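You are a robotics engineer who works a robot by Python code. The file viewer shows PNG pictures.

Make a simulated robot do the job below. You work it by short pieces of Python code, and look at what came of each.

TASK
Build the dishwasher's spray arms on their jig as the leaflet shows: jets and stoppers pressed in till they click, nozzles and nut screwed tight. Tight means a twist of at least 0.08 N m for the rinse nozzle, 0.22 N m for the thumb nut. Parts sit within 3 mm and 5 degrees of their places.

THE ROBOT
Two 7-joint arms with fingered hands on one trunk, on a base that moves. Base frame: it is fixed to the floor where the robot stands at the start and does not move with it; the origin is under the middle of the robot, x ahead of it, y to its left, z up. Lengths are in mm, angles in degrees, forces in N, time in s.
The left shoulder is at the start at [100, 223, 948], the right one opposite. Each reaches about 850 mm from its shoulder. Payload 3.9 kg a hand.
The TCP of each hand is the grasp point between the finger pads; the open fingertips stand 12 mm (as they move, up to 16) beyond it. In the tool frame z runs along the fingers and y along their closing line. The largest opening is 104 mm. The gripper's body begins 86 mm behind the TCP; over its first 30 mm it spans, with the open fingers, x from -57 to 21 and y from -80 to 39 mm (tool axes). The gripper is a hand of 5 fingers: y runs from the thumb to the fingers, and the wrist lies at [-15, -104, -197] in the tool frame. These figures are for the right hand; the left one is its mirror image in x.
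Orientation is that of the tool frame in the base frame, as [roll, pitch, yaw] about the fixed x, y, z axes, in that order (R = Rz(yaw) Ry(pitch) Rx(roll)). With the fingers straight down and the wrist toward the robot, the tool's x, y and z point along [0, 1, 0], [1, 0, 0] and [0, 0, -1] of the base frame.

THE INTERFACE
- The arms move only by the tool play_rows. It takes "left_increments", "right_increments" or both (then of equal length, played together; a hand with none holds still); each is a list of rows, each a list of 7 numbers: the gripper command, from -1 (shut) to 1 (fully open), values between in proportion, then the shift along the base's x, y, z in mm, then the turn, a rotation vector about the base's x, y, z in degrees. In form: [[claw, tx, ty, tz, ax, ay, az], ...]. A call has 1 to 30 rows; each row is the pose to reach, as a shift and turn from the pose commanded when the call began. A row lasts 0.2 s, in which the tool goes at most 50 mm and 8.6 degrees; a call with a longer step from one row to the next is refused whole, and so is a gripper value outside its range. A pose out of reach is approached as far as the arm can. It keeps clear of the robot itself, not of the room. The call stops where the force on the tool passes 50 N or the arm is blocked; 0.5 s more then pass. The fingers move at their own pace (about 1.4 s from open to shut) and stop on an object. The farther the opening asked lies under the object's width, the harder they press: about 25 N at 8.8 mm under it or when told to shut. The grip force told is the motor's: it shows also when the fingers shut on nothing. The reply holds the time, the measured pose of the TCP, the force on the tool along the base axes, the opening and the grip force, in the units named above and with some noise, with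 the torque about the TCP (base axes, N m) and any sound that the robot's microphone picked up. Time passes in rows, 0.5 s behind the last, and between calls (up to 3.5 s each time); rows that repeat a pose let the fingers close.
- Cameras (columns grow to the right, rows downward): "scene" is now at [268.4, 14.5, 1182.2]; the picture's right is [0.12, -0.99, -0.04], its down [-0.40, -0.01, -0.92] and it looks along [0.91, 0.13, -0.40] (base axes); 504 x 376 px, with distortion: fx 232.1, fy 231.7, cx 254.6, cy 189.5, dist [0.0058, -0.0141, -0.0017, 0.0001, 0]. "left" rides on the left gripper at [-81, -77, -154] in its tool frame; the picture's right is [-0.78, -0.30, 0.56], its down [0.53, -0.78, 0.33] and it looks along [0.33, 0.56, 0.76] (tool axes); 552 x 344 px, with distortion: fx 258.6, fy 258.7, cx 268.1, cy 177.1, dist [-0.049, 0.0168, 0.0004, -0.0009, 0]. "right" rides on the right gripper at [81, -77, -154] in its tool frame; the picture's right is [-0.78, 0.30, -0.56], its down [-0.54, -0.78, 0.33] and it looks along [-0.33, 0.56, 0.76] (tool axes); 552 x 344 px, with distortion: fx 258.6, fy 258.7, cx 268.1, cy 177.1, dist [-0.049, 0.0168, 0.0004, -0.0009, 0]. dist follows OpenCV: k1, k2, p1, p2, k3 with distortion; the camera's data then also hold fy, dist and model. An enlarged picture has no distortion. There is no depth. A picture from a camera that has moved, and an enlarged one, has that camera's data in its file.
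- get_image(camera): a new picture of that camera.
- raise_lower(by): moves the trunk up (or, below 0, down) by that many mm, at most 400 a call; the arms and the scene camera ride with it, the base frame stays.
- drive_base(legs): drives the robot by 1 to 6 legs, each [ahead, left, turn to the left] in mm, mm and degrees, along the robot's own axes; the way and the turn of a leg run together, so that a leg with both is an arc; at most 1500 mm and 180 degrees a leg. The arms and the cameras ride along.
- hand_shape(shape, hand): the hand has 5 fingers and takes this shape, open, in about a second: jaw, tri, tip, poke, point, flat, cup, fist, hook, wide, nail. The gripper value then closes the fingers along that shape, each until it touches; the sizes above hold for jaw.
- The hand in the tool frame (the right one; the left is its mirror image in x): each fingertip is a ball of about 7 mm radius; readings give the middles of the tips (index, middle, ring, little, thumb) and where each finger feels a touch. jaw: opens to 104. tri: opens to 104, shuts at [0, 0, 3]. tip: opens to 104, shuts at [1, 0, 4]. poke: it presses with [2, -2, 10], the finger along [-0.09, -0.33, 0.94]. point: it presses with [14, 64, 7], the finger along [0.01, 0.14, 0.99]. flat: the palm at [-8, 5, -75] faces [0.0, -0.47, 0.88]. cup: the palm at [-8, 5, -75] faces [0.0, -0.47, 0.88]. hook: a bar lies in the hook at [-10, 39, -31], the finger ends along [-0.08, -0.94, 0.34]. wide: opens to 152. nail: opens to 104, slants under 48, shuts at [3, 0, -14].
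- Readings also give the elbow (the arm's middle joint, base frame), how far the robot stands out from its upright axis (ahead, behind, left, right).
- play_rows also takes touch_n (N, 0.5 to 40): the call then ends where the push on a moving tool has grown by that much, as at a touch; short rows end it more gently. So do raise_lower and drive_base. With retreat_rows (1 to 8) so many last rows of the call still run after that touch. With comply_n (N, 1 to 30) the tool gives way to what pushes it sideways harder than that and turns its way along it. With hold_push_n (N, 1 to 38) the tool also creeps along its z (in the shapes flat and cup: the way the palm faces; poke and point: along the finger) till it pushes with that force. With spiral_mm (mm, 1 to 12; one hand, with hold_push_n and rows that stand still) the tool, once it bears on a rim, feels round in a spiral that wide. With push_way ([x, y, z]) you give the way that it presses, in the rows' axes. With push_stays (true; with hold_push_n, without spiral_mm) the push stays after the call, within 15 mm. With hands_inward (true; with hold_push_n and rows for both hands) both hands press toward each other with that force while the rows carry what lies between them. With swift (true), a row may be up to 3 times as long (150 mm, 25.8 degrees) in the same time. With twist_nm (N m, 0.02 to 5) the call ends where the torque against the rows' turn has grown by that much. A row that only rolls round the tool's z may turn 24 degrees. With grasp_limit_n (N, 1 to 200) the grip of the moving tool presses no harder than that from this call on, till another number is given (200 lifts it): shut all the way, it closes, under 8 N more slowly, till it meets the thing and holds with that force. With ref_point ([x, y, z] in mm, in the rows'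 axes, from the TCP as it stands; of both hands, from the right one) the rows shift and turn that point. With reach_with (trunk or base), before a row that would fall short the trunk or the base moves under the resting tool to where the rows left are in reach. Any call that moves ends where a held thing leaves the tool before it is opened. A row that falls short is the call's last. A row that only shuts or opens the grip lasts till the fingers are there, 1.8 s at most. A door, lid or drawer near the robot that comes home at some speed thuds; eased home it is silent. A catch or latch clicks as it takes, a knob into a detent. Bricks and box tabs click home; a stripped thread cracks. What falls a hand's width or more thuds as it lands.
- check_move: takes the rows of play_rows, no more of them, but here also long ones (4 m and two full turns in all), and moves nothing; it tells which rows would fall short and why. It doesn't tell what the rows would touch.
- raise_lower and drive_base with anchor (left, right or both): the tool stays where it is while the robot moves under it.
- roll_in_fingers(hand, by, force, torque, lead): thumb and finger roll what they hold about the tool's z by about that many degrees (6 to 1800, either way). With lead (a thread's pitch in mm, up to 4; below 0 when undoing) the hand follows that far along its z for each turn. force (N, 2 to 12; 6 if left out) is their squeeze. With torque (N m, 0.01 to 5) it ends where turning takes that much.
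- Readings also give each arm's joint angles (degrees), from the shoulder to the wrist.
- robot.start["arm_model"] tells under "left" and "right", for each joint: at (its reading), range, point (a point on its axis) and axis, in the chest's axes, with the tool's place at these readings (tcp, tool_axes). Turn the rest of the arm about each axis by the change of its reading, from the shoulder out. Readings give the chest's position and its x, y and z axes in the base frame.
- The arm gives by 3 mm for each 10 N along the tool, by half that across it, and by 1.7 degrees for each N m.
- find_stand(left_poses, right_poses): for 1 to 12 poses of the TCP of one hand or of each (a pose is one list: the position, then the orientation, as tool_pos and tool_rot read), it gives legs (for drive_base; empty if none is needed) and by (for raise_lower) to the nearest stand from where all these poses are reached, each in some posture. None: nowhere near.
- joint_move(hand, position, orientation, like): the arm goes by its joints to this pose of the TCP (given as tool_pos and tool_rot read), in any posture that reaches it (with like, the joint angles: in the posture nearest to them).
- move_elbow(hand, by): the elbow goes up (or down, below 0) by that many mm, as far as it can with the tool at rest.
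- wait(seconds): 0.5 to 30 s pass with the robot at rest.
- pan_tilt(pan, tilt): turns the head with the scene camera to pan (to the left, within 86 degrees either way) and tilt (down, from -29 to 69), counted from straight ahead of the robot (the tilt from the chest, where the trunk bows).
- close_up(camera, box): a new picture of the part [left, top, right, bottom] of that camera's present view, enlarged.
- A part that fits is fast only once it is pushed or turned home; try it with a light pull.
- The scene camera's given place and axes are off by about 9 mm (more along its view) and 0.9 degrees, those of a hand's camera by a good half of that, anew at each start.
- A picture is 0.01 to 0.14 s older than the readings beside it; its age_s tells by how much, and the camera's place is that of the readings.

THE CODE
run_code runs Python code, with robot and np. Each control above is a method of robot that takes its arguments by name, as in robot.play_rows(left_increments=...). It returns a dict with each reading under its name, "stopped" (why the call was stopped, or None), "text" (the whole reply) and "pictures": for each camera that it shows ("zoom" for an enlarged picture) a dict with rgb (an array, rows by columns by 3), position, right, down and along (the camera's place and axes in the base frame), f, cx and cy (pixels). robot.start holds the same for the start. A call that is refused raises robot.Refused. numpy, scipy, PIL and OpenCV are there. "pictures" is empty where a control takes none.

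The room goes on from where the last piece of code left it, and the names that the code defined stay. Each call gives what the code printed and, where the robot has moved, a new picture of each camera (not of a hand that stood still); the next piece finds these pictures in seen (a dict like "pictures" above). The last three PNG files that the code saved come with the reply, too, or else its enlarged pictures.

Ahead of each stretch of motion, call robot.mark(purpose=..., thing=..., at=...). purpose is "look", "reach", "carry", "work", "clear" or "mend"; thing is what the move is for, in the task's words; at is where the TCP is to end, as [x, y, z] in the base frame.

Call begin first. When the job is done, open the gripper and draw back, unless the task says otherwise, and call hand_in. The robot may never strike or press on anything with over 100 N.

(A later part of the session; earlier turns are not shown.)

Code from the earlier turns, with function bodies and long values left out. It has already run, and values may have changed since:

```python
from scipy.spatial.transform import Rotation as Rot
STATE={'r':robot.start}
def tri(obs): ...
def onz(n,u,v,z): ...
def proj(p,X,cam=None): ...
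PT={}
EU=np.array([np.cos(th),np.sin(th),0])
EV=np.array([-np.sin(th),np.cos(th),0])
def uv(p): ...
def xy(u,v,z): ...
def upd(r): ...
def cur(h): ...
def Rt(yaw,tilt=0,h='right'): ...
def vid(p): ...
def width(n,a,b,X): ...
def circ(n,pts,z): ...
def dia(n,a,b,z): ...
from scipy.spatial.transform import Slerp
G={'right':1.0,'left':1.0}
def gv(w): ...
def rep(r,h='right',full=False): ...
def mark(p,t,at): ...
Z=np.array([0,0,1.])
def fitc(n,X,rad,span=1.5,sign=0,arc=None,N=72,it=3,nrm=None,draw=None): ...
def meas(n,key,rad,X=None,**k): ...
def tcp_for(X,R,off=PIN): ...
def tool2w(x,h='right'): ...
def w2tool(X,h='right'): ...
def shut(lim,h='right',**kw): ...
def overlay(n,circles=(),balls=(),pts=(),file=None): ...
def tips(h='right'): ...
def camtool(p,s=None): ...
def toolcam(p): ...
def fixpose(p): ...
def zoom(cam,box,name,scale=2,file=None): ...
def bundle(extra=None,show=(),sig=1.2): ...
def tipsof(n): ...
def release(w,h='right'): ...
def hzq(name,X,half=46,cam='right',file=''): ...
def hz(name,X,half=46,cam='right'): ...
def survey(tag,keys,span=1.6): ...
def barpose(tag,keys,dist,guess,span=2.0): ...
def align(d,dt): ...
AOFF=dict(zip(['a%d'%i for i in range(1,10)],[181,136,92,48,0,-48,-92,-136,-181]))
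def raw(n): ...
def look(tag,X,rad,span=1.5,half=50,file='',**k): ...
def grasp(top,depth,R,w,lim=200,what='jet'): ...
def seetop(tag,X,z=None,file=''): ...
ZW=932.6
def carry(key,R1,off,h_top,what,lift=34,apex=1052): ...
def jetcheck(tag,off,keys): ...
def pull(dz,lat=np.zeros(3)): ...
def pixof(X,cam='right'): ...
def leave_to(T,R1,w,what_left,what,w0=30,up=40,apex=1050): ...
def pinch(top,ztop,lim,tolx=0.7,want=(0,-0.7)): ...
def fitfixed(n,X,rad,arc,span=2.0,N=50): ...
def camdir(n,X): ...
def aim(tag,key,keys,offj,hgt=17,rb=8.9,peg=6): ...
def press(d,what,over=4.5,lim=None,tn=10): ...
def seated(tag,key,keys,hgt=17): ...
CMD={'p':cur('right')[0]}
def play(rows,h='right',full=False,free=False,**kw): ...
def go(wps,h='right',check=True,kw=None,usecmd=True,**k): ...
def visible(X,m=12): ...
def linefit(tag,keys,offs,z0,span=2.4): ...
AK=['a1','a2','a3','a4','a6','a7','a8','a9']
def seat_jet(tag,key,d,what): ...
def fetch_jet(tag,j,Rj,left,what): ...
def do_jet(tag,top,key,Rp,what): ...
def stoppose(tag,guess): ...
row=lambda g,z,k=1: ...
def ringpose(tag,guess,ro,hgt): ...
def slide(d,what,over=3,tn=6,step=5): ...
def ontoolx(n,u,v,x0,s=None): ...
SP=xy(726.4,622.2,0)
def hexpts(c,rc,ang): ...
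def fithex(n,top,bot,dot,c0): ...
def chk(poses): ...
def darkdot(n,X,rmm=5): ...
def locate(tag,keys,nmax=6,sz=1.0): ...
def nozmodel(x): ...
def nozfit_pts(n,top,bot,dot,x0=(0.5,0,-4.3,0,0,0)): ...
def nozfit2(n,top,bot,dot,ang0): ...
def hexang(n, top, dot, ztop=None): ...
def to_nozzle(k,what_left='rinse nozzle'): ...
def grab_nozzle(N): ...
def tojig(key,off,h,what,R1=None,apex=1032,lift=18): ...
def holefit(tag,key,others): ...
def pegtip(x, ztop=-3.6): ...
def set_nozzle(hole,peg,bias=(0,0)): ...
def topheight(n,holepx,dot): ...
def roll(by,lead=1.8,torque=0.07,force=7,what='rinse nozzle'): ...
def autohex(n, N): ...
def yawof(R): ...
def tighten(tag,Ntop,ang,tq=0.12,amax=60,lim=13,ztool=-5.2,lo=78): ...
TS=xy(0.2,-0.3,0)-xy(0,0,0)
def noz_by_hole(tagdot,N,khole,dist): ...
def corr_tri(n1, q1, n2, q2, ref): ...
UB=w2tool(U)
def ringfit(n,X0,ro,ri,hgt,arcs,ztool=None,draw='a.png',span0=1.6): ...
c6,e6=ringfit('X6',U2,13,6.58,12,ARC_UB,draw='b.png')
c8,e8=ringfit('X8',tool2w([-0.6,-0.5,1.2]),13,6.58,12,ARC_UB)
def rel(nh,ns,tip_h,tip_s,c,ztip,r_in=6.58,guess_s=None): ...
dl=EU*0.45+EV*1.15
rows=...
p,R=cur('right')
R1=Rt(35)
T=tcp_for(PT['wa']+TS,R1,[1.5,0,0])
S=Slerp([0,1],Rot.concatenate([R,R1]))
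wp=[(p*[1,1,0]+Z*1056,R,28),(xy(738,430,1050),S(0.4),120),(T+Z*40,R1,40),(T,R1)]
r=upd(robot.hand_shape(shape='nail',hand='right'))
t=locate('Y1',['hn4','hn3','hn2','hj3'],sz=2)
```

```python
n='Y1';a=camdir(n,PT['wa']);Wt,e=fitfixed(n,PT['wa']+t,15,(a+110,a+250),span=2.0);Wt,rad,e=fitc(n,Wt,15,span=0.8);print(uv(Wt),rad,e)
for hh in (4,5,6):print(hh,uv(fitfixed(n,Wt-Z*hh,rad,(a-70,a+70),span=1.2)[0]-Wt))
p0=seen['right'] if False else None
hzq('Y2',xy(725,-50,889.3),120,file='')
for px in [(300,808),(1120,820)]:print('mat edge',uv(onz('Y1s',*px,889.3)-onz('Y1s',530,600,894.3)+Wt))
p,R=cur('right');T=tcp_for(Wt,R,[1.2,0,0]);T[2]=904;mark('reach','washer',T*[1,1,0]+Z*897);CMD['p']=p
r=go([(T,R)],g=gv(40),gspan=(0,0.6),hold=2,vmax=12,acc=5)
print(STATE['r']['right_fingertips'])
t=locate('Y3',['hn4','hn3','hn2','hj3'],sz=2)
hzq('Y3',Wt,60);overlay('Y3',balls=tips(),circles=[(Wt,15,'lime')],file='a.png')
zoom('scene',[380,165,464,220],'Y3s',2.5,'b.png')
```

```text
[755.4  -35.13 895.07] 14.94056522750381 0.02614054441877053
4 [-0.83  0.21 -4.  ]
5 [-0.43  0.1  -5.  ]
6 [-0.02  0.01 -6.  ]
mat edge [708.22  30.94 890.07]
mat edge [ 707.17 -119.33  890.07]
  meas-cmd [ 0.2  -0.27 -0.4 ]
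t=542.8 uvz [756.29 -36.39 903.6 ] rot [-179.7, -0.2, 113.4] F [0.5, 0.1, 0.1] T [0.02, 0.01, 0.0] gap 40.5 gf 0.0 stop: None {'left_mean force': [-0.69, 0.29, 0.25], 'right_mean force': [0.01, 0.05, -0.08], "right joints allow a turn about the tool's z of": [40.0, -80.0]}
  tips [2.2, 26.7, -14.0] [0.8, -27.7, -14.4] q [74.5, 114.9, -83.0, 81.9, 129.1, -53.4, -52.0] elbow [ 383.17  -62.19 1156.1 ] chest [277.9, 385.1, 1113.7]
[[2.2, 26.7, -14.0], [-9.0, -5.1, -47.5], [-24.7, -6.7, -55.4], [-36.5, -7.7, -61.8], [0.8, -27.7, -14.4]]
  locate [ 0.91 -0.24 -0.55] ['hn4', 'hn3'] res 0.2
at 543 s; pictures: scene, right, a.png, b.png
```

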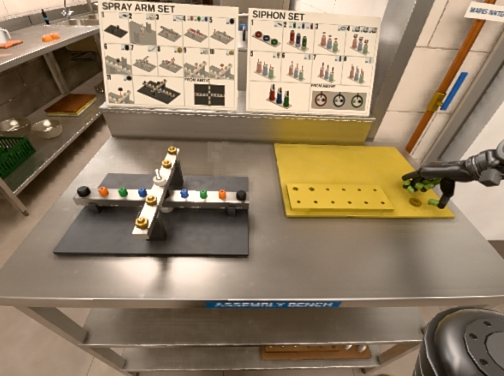

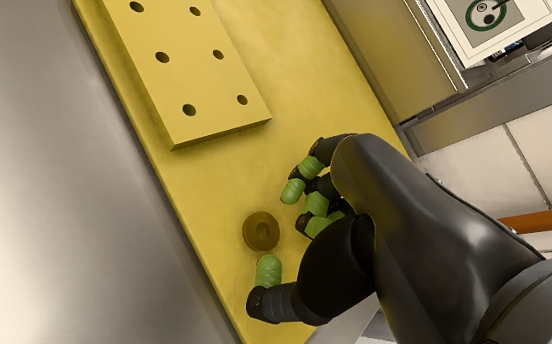

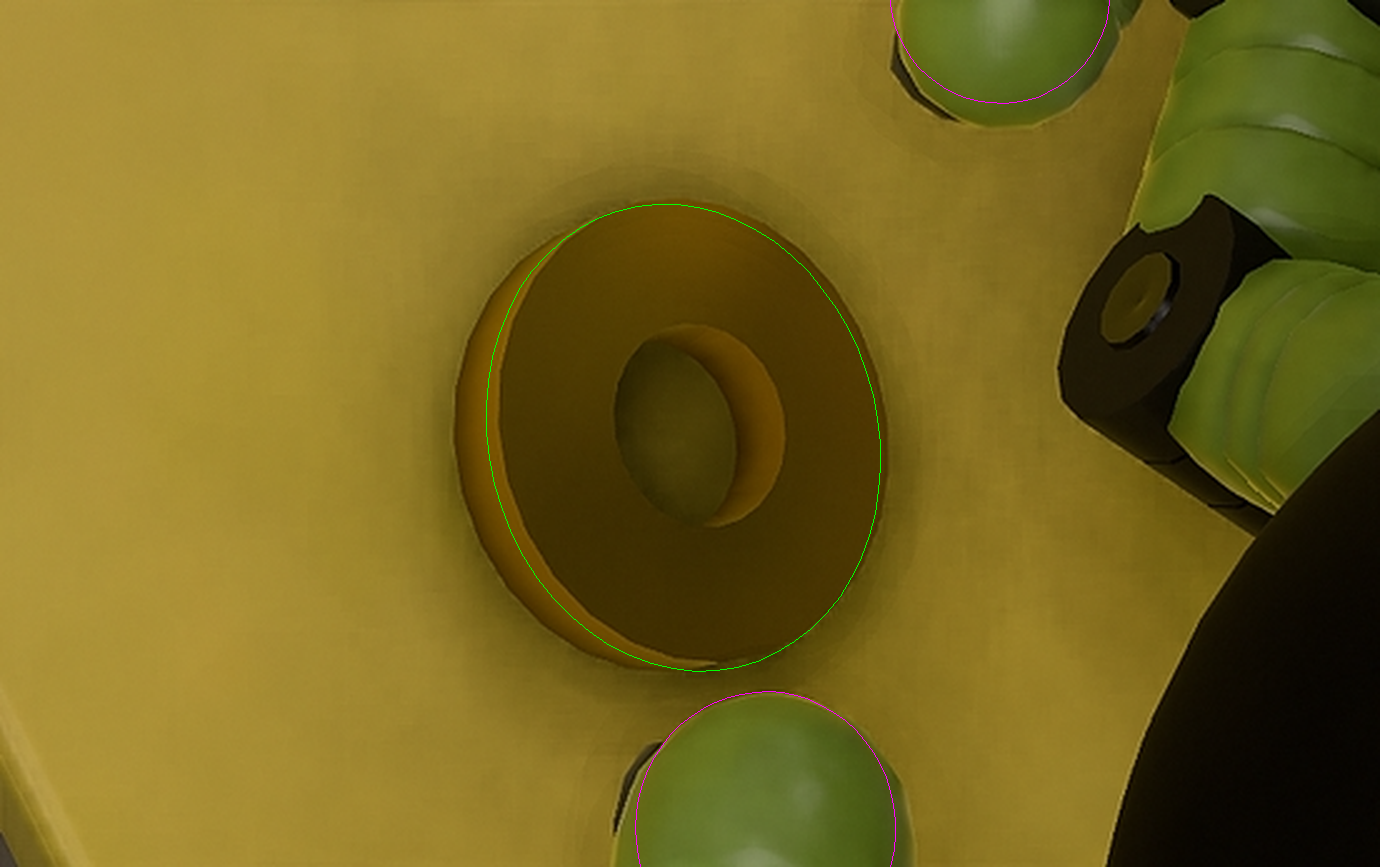

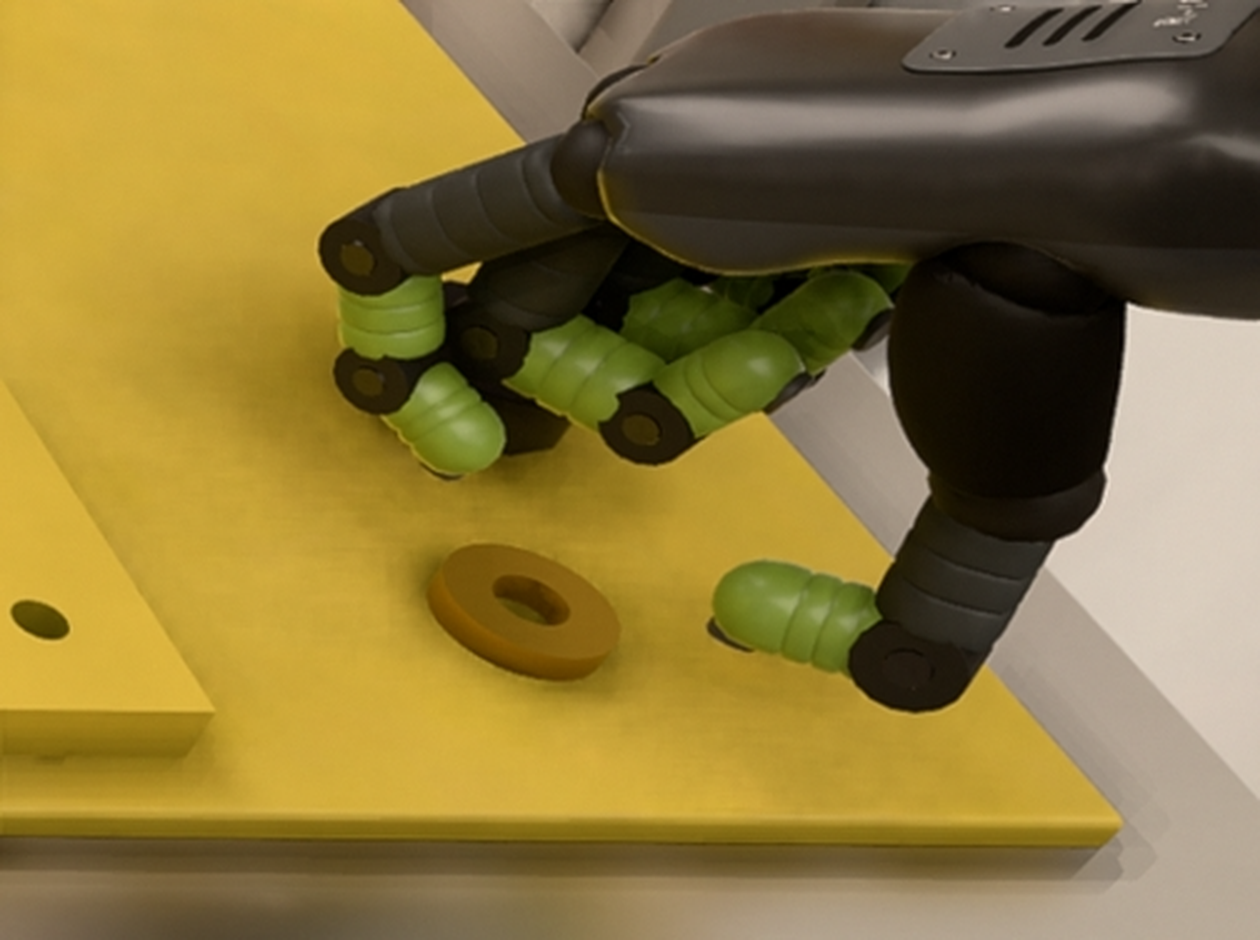

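```python
n='Y3';X=Wt+Z*(-0.45);a=camdir(n,X);W2,e=fitfixed(n,X,15,(a+110,a+250),span=2.0);W2,rad,e=fitc(n,W2,15,span=0.8);print(uv(W2),rad,e,w2tool(W2))
p,R=cur('right');e=w2tool(W2);dl=R.apply([e[0]-1.6,e[1]+0.3,0])*[1,1,0];print(uv(dl))
mark('reach','washer',p+dl-Z*19)
r=play([[G['right'],*map(float,dl*(0.7 if i==0 else 1)-Z*z),0,0,0] for i,z in enumerate((4,9,13,15.5,17.5,19,20.5,22,23.5))],full=True,touch_n=2.2)
t=locate('Y4',['hn4','hn3','hn2','hj3'],sz=2)
n='Y4';X=PT['wa']+t;hzq(n,X,60);a=camdir(n,X);W3,e=fitfixed(n,W2*[1,1,0]+Z*X[2],15,(a+130,a+230),span=2.0);W3,rad,e=fitc(n,W3,6.55,span=1.2);print(uv(W3),rad,e,w2tool(W3))
overlay(n,balls=tips(),circles=[(W3,15,'lime')],file='a.png')
zoom('scene',[390,175,446,215],'Y4s',2.5,'b.png')
```

```text
[756.61 -35.14 894.62] 14.942982233770833 0.025840502691743872 [0.8  1.02 8.98]
[ 1.54  0.11 -0.  ]
  meas-cmd [0. 0. 0.]
t=545.4 uvz [758.56 -37.96 883.1 ] rot [-179.8, -0.2, 113.4] F [0.1, 0.2, 2.2] T [0.0, -0.06, 0.02] gap 40.4 gf 0.0 stop: stopped in row 9 (right hand): the force on the tool changed by as much as was asked; the commanded pose now lies on the row's line, as far along as the tool got {'right_touch': [[5.9, 23.7, -7.0], None, None, None, None], "right joints allow a turn about the tool's z of": [30.0, -90.0], 'stopped in row 9 (right hand)': "the force on the tool changed by as much as was asked; the commanded pose now lies on the row's line, as far along as the tool got"}
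  tips [2.2, 26.7, -14.0] [0.8, -27.7, -14.4] q [75.6, 113.7, -86.9, 81.0, 130.4, -50.9, -54.1] elbow [ 393.71  -65.73 1148.5 ] chest [277.7, 385.3, 1113.7]
  locate [ 1.02 -1.38 -0.35] ['hn4', 'hn3'] res 0.2
[756.68 -36.28 894.85] 6.562773773345608 0.023599320748925998 [  2.49  -0.61 -11.74]
at 545 s; pictures: scene, right, a.png, b.png
```

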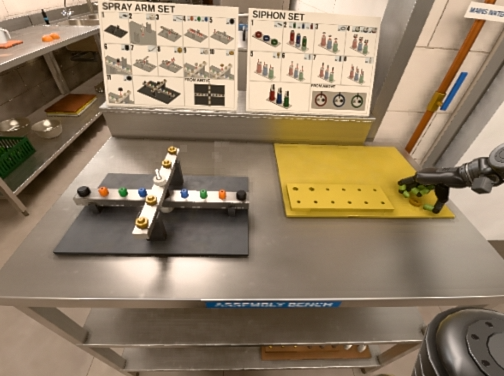

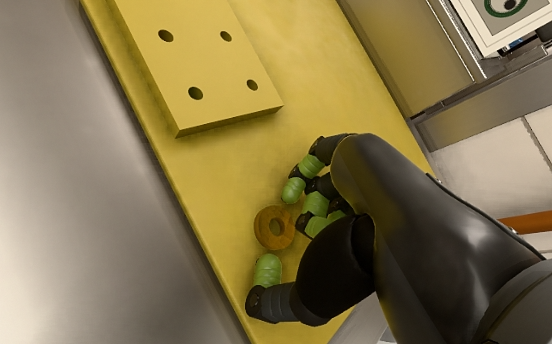

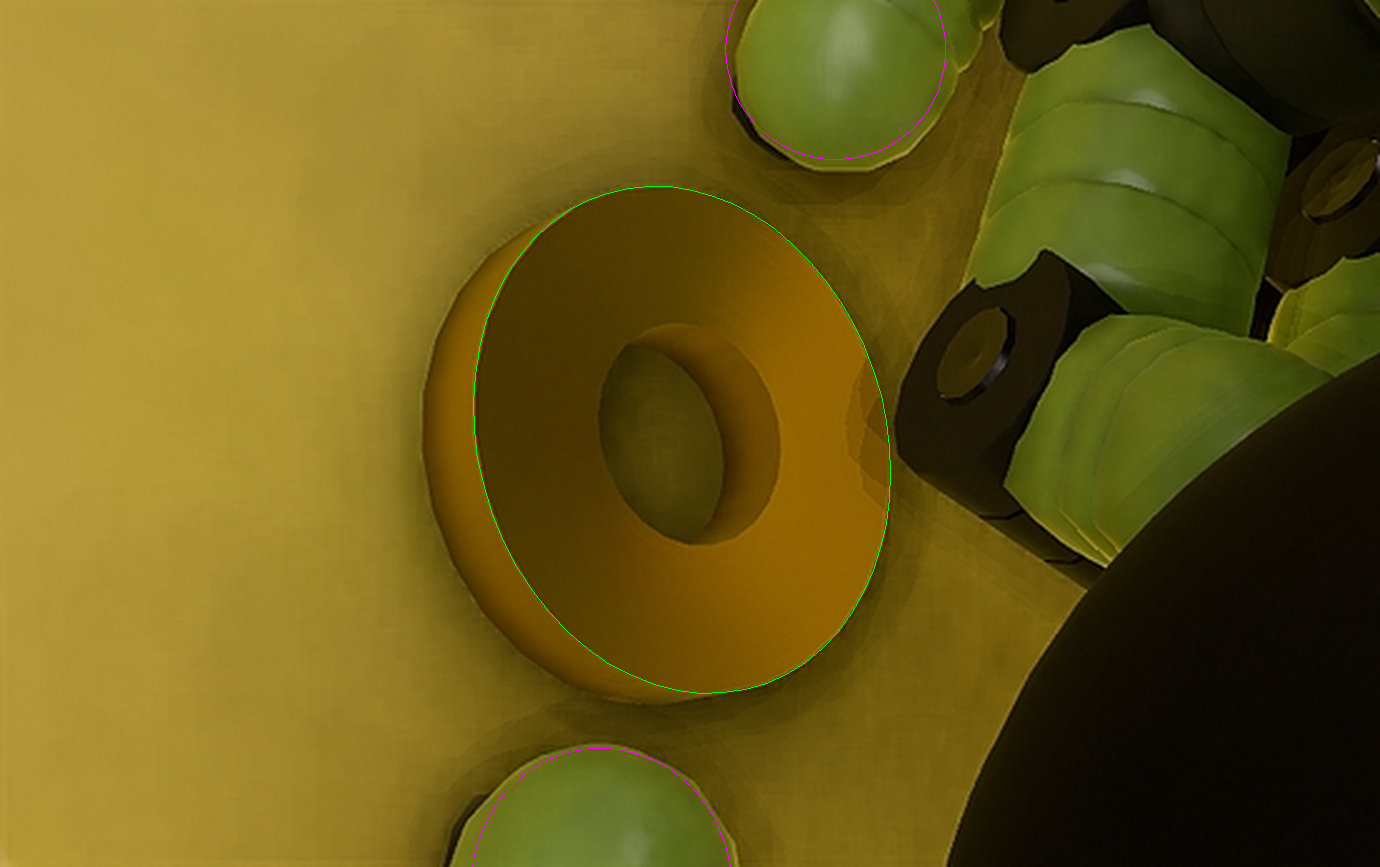

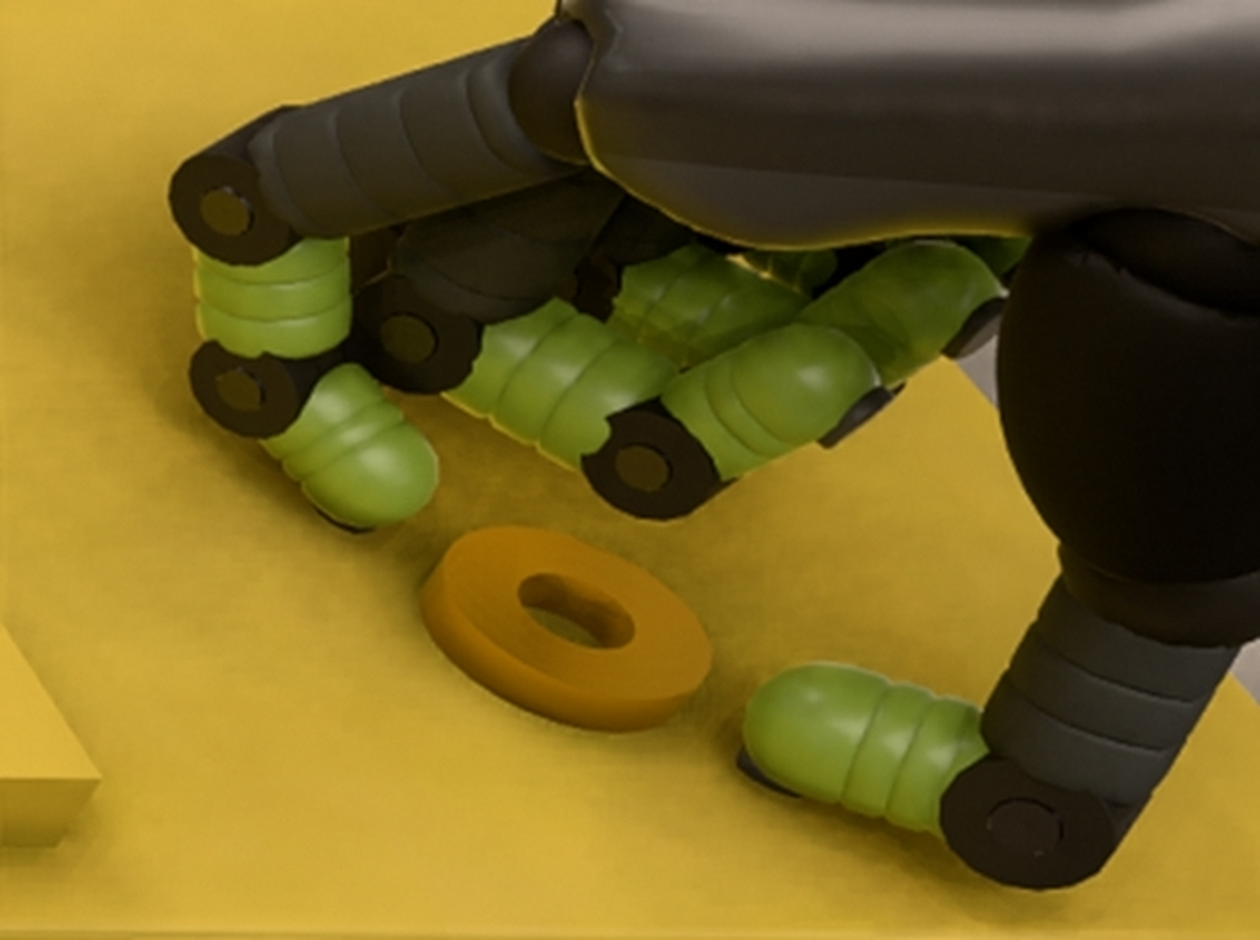

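```python
p,R=cur('right');mark('reach','washer',p)
r=play([[-1,0,0,0,0,0,0]],full=True,grasp_limit_n=5,hold_push_n=3)
print(STATE['r']['right_fingertips'])
hzq('Y5',W3,60);overlay('Y5',balls=tips(),circles=[(W3,15,'lime')],file='a.png')
zoom('scene',[390,175,446,215],'Y5s',2.5,'b.png')
```

```text
meas-cmd [0. 0. 0.]
t=547.5 uvz [758.27 -38.02 882.7 ] rot [-179.8, -0.2, 113.5] F [-0.3, -1.1, 4.8] T [0.06, -0.04, -0.02] gap 23.1 gf 5.2 stop: None {'right_touch': [[2.3, 13.3, -10.2], None, None, None, [4.4, -14.8, -10.9]], "right joints allow a turn about the tool's z of": [30.0, -90.0]}
  tips [2.3, 18.4, -14.1] [3.2, -20.9, -15.2] q [75.6, 113.7, -87.0, 81.1, 130.4, -50.7, -54.1] elbow [ 393.71  -65.73 1148.5 ] chest [277.5, 385.4, 1113.7]
[[2.3, 18.4, -14.1], [-9.2, -2.5, -56.3], [-25.2, -6.3, -62.2], [-36.0, -6.4, -68.7], [3.2, -20.9, -15.2]]
at 548 s; pictures: scene, right, a.png, b.png
```

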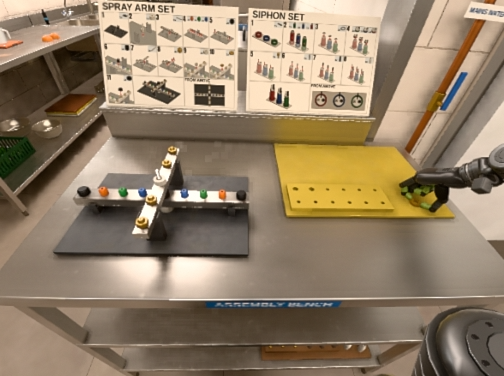

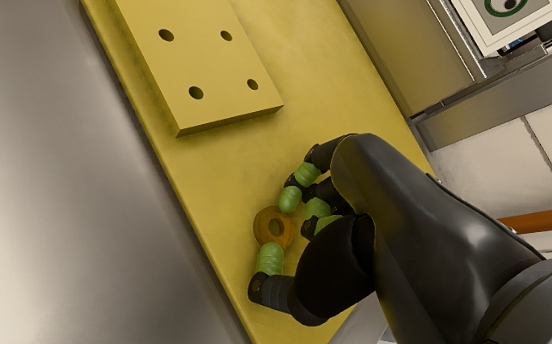

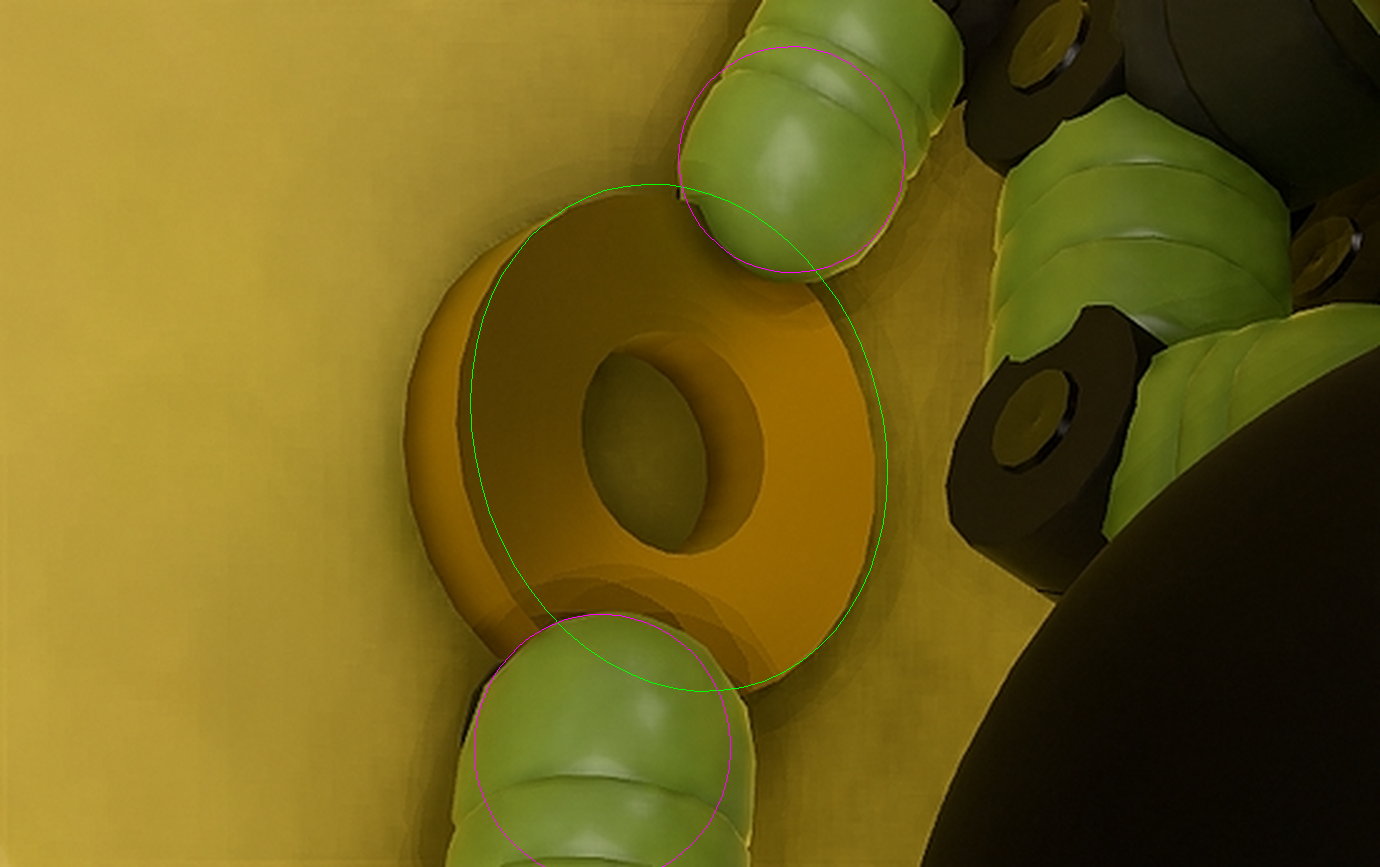

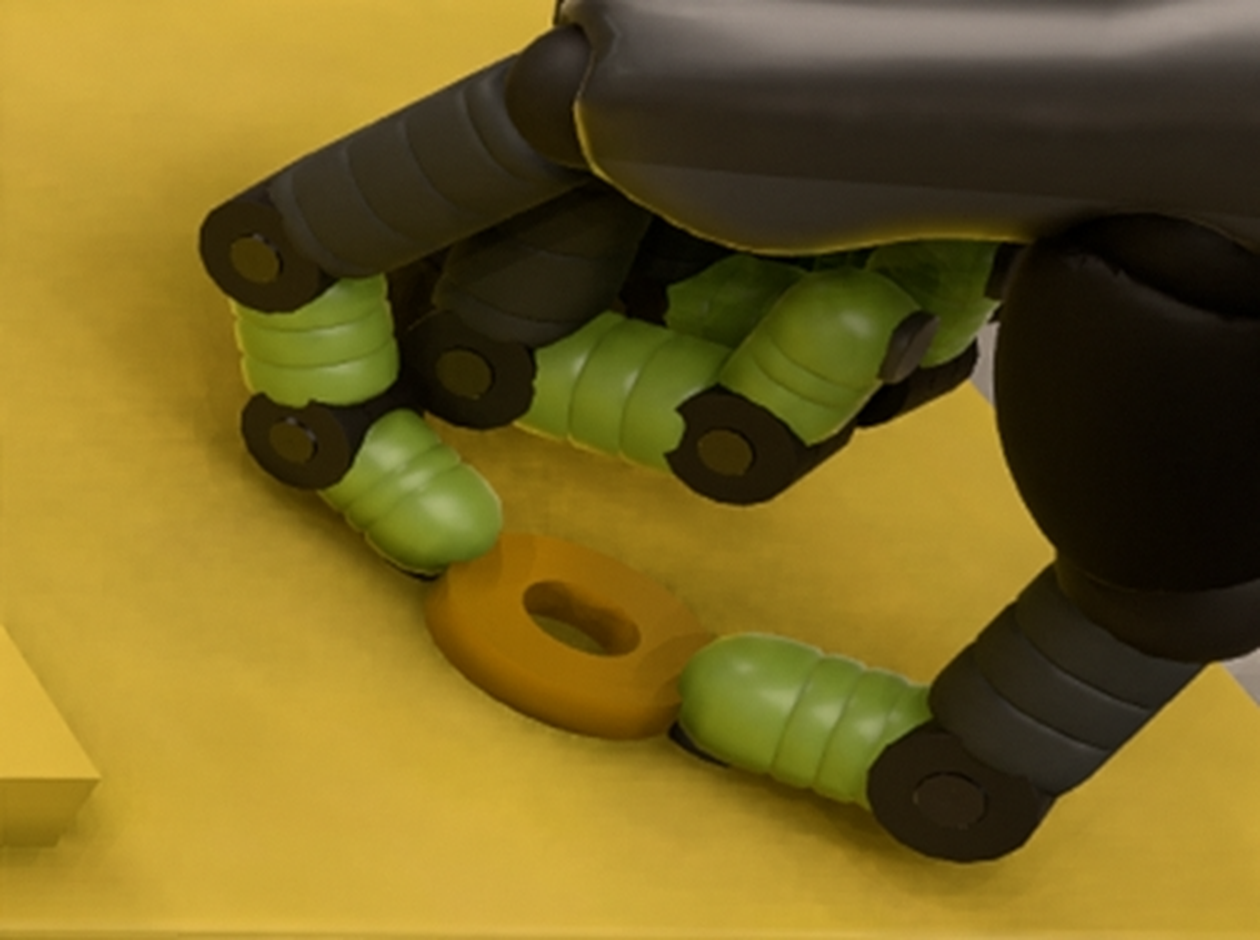

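```python
p,R=cur('right');mark('carry','washer',SP*[1,1,0]+Z*981)
r=play([[-1,0,0,z,0,0,0] for z in (4,10,16,20,21)],full=True,free=True)
X=tool2w([2.8,-1.5,-11.5]);hzq('Y6',X,60);overlay('Y6',balls=tips(),circles=[(X,15,'lime')],file='a.png')
zoom('scene',[390,170,446,210],'Y6s',2.5,'b.png')
```

```text
meas-cmd [ 0.31  0.98 -1.  ]
t=548.8 uvz [758.57 -37.04 902.7 ] rot [-179.8, -0.2, 113.6] F [-0.4, 0.3, 0.3] T [-0.01, 0.0, 0.0] gap 21.9 gf 5.2 stop: None {'right_touch': [[1.0, 12.7, -8.5], None, None, None, [4.5, -14.9, -7.4]], "right joints allow a turn about the tool's z of": [40.0, -80.0]}
  tips [3.0, 18.3, -13.5] [1.7, -19.6, -14.4] q [74.7, 114.4, -83.1, 81.2, 129.1, -53.5, -52.1] elbow [ 384.6   -64.65 1156.4 ] chest [278.0, 385.1, 1113.7]
at 549 s; pictures: scene, right, a.png, b.png
```

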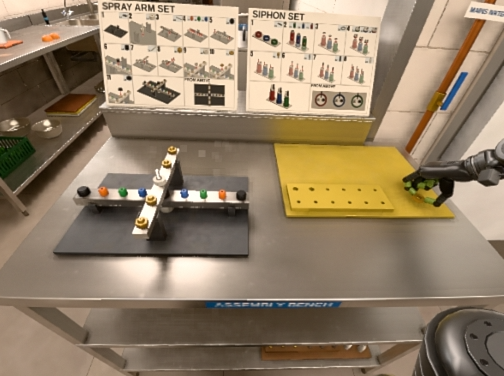

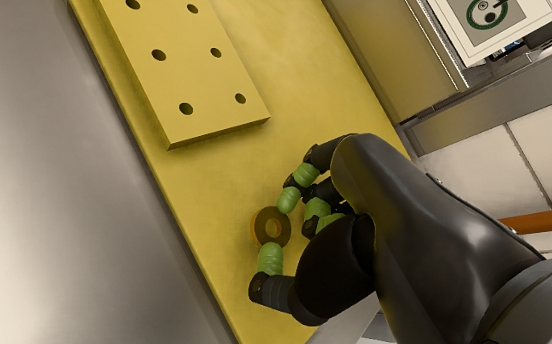

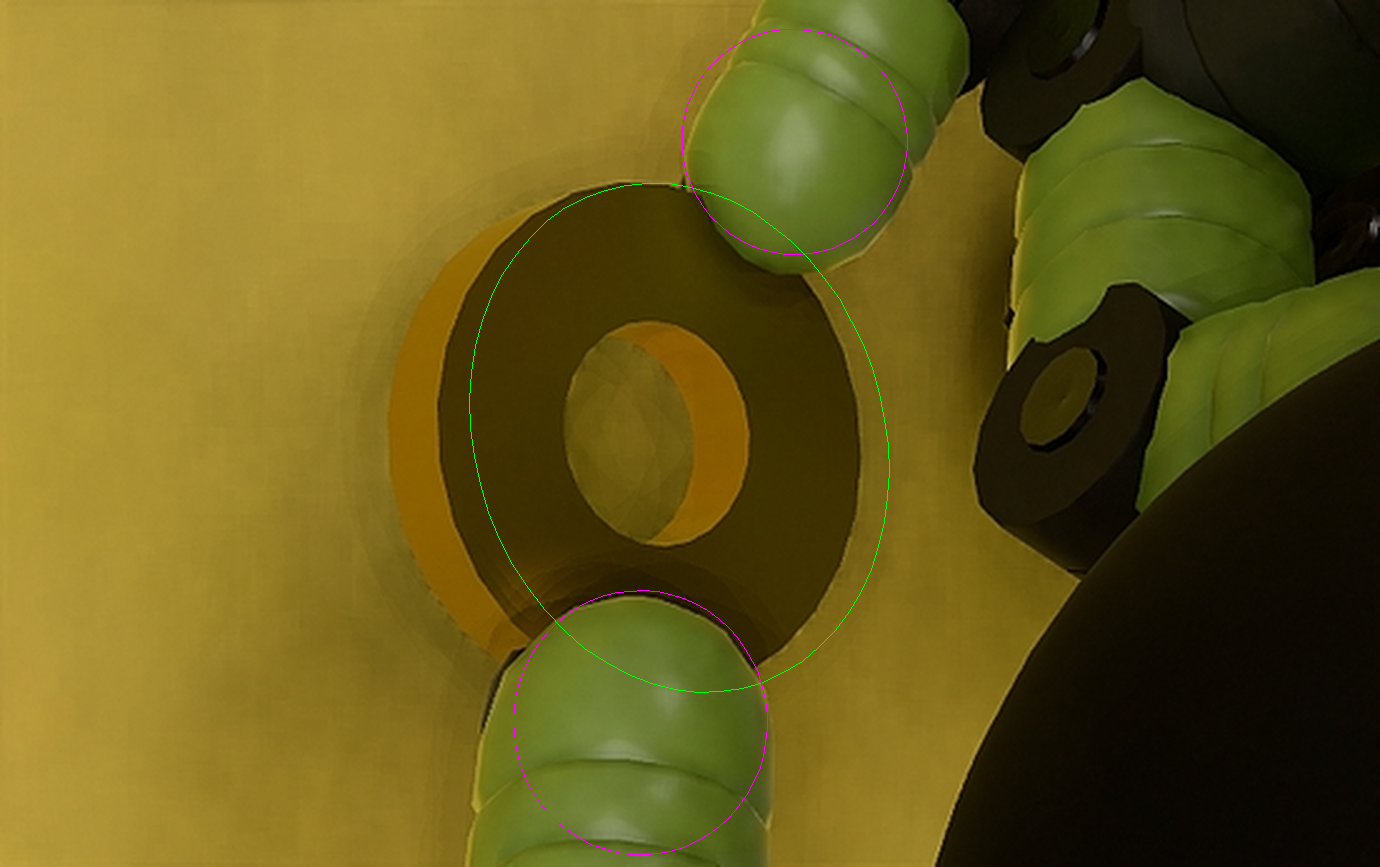

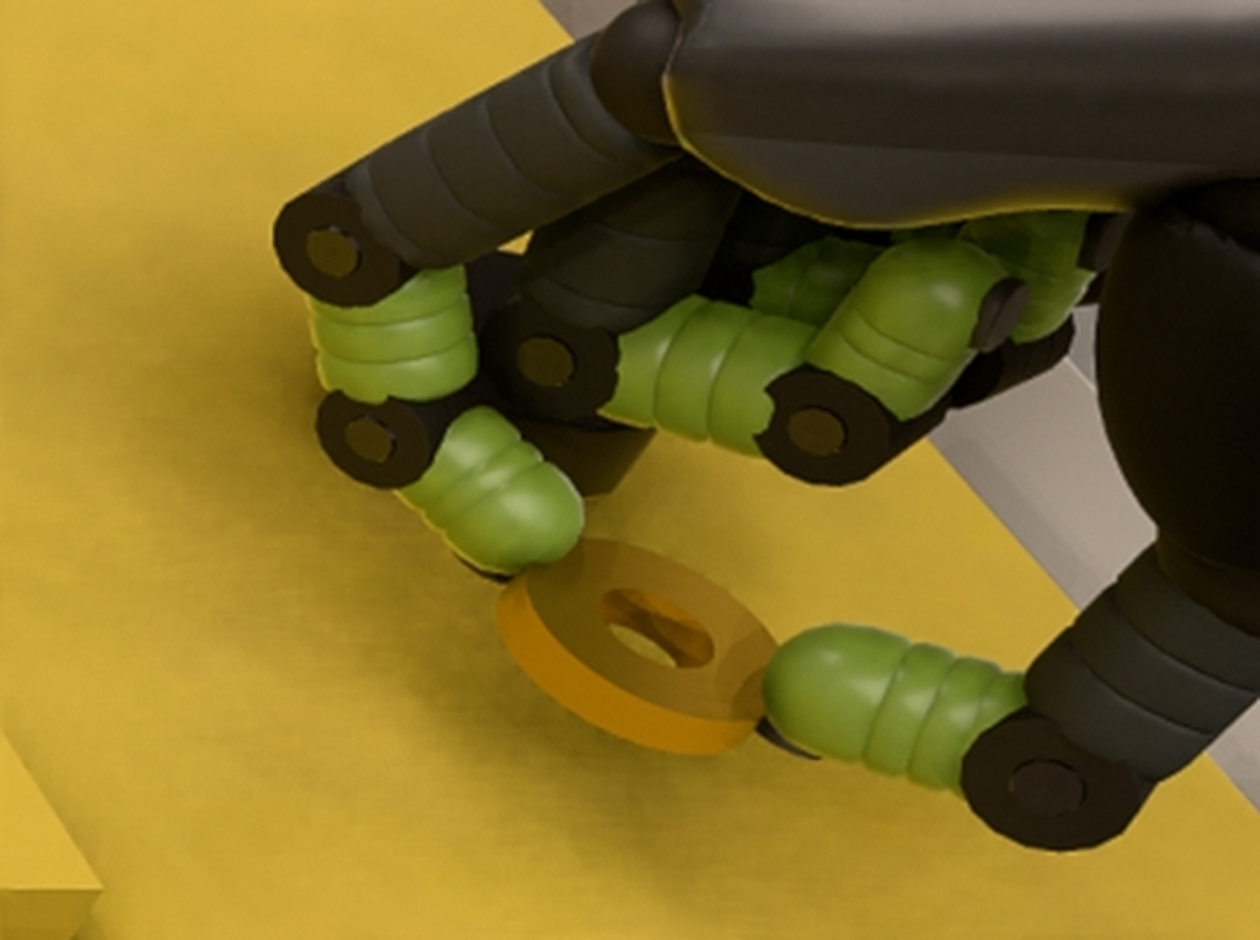

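```python
ARC_W=[(14.95,0,(150,215)),(6.56,0,(0,360)),(14.95,6,(-70,20)),(14.95,0,(-90,30))]
c1,e1=ringfit('Y6',tool2w([3.0,-1.5,-8.8]),15,6.56,6,ARC_W,draw='a.png',span0=1.8)
r=upd(robot.wait(seconds=1.0));rep(r,full=True)
hzq('Y7',X,60);c2,e2=ringfit('Y7',c1,15,6.56,6,ARC_W,draw='b.png',span0=1.2)
print(cur('right')[1].inv().apply(e2))
```

```text
top [754.73 -34.94 912.84] bottom [755.05 -34.59 906.86] tilt(u,v) [-3.  -3.4] res 0.39 tool [  3.97  -1.96 -10.12]
t=549.8 uvz [758.4  -37.18 902.5 ] rot [-179.8, -0.2, 113.6] F [-0.8, -0.1, 0.4] T [0.01, -0.04, 0.0] gap 21.9 gf 5.0 stop: None {'left_mean force': [0.05, 0.17, 0.08], 'right_mean force': [-0.32, -0.23, -0.18], 'right_touch': [[1.5, 13.4, -9.6], None, None, None, [3.5, -15.1, -8.3]]}
  tips [3.0, 18.3, -13.5] [1.7, -19.6, -14.4] q [74.7, 114.4, -83.1, 81.1, 129.1, -53.5, -52.2] elbow [ 384.6   -64.65 1156.4 ] chest [278.0, 385.1, 1113.7]
  top [754.5  -35.06 912.74] bottom [754.82 -34.72 906.75] tilt(u,v) [-3.  -3.3] res 0.38 tool [  4.01  -1.99 -10.22]
[-0.01 -0.08 -1.  ]
at 550 s; pictures: scene, a.png, b.png
```

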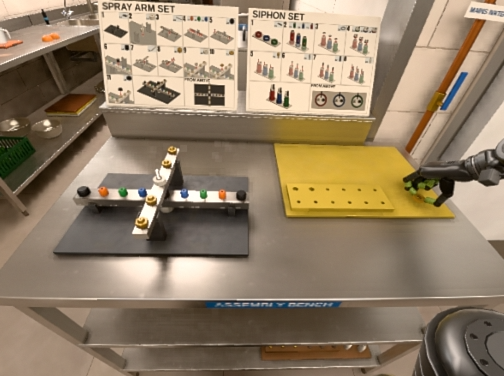

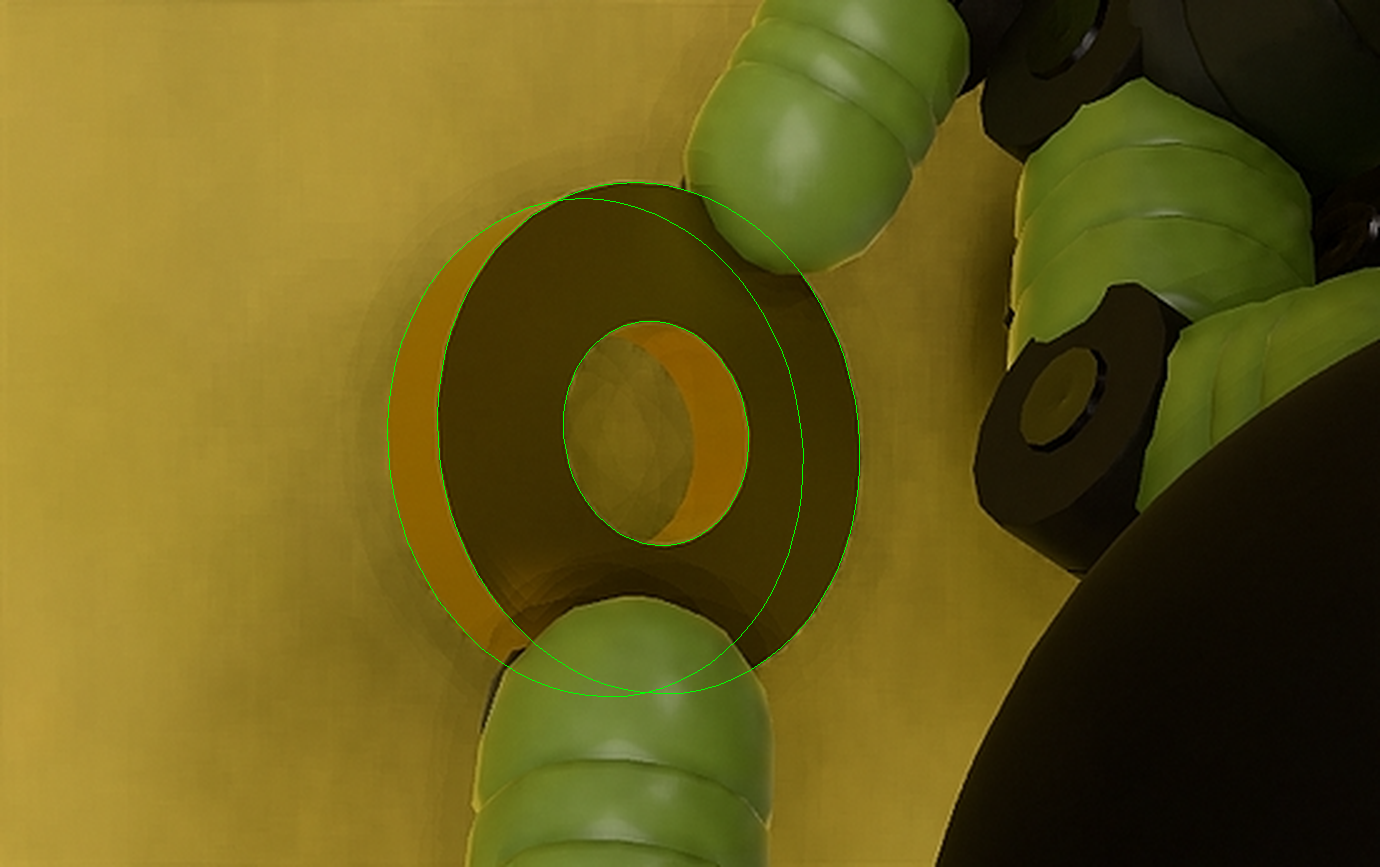

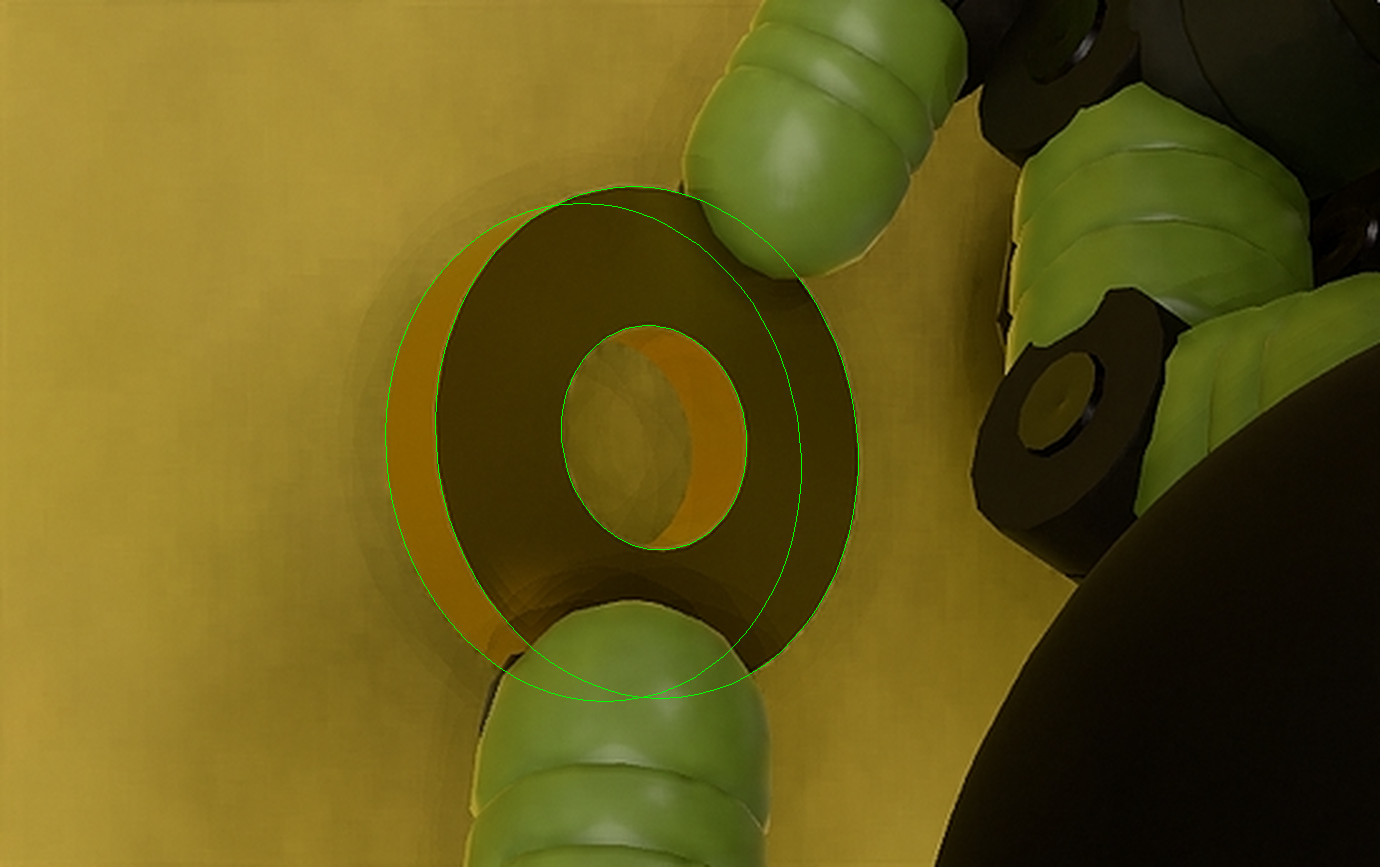

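```python
p,R=cur('right');nW=R.inv().apply(e2);WT=w2tool(c2)
R0=Rt(86);R1=align(R0.apply(nW),Z)*R0;print(uv(R1.apply(nW)+xy(0,0,0)))
S1=SP*[1,1,0]+EU*1.0-EV*0.8;T=tcp_for(S1+Z*1023.5,R1,WT);print(uv(T))
mark('carry','washer',T-Z*32)
S=Slerp([0,1],Rot.concatenate([R,R1]))
r=go([(p+Z*45,R,28),(xy(745,380,1022),S(0.7),120),(T+Z*20,R1,20),(T,R1)],hold=2,vmax=36,acc=7)
X=tool2w(WT);hzq('Y8',X-Z*14,60);c3,e3=ringfit('Y8',X,15,6.56,6,ARC_W,draw='a.png',span0=1.4)
zoom('scene',[135,145,191,185],'Y8s',2.5,'b.png')
Hh=linefit('Y9',AK[1:-1],AOFF,ZW+0.6);S0=Hh['a5']*[1,1,0];print(uv(Hh['a5']))
```

```text
[0. 0. 1.]
[ 731.62  622.28 1013.21]
  meas-cmd [-0.11  0.5   0.09]
t=556.0 uvz [ 731.51  622.78 1013.3 ] rot [-175.4, 0.9, 163.9] F [0.1, 0.1, -0.3] T [0.0, 0.01, -0.02] gap 22.5 gf 5.1 stop: None {'left_mean force': [0.17, 0.18, -0.11], 'right_mean force': [0.03, -0.03, -0.02], 'right_touch': [[1.0, 12.4, -8.5], None, None, None, [1.7, -14.9, -8.2]], "right joints allow a turn about the tool's z of": [170.0, -70.0]}
  tips [3.0, 16.8, -14.0] [2.2, -21.4, -15.2] q [86.3, 28.6, -55.3, 83.9, 80.6, -86.6, -7.0] elbow [ 660.25  274.49 1076.3 ] chest [279.6, 387.8, 1114.3]
  top [ 727.32  621.5  1023.44] bottom [ 727.35  621.61 1017.44] tilt(u,v) [-0.3 -1.1] res 0.7 tool [  3.92  -2.41 -10.04]
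  line shift [1.15 0.18 0.99] turn -0.09 n 4 res 0.3
[727.45 622.38 934.19]
at 556 s; pictures: scene, right, a.png, b.png
```

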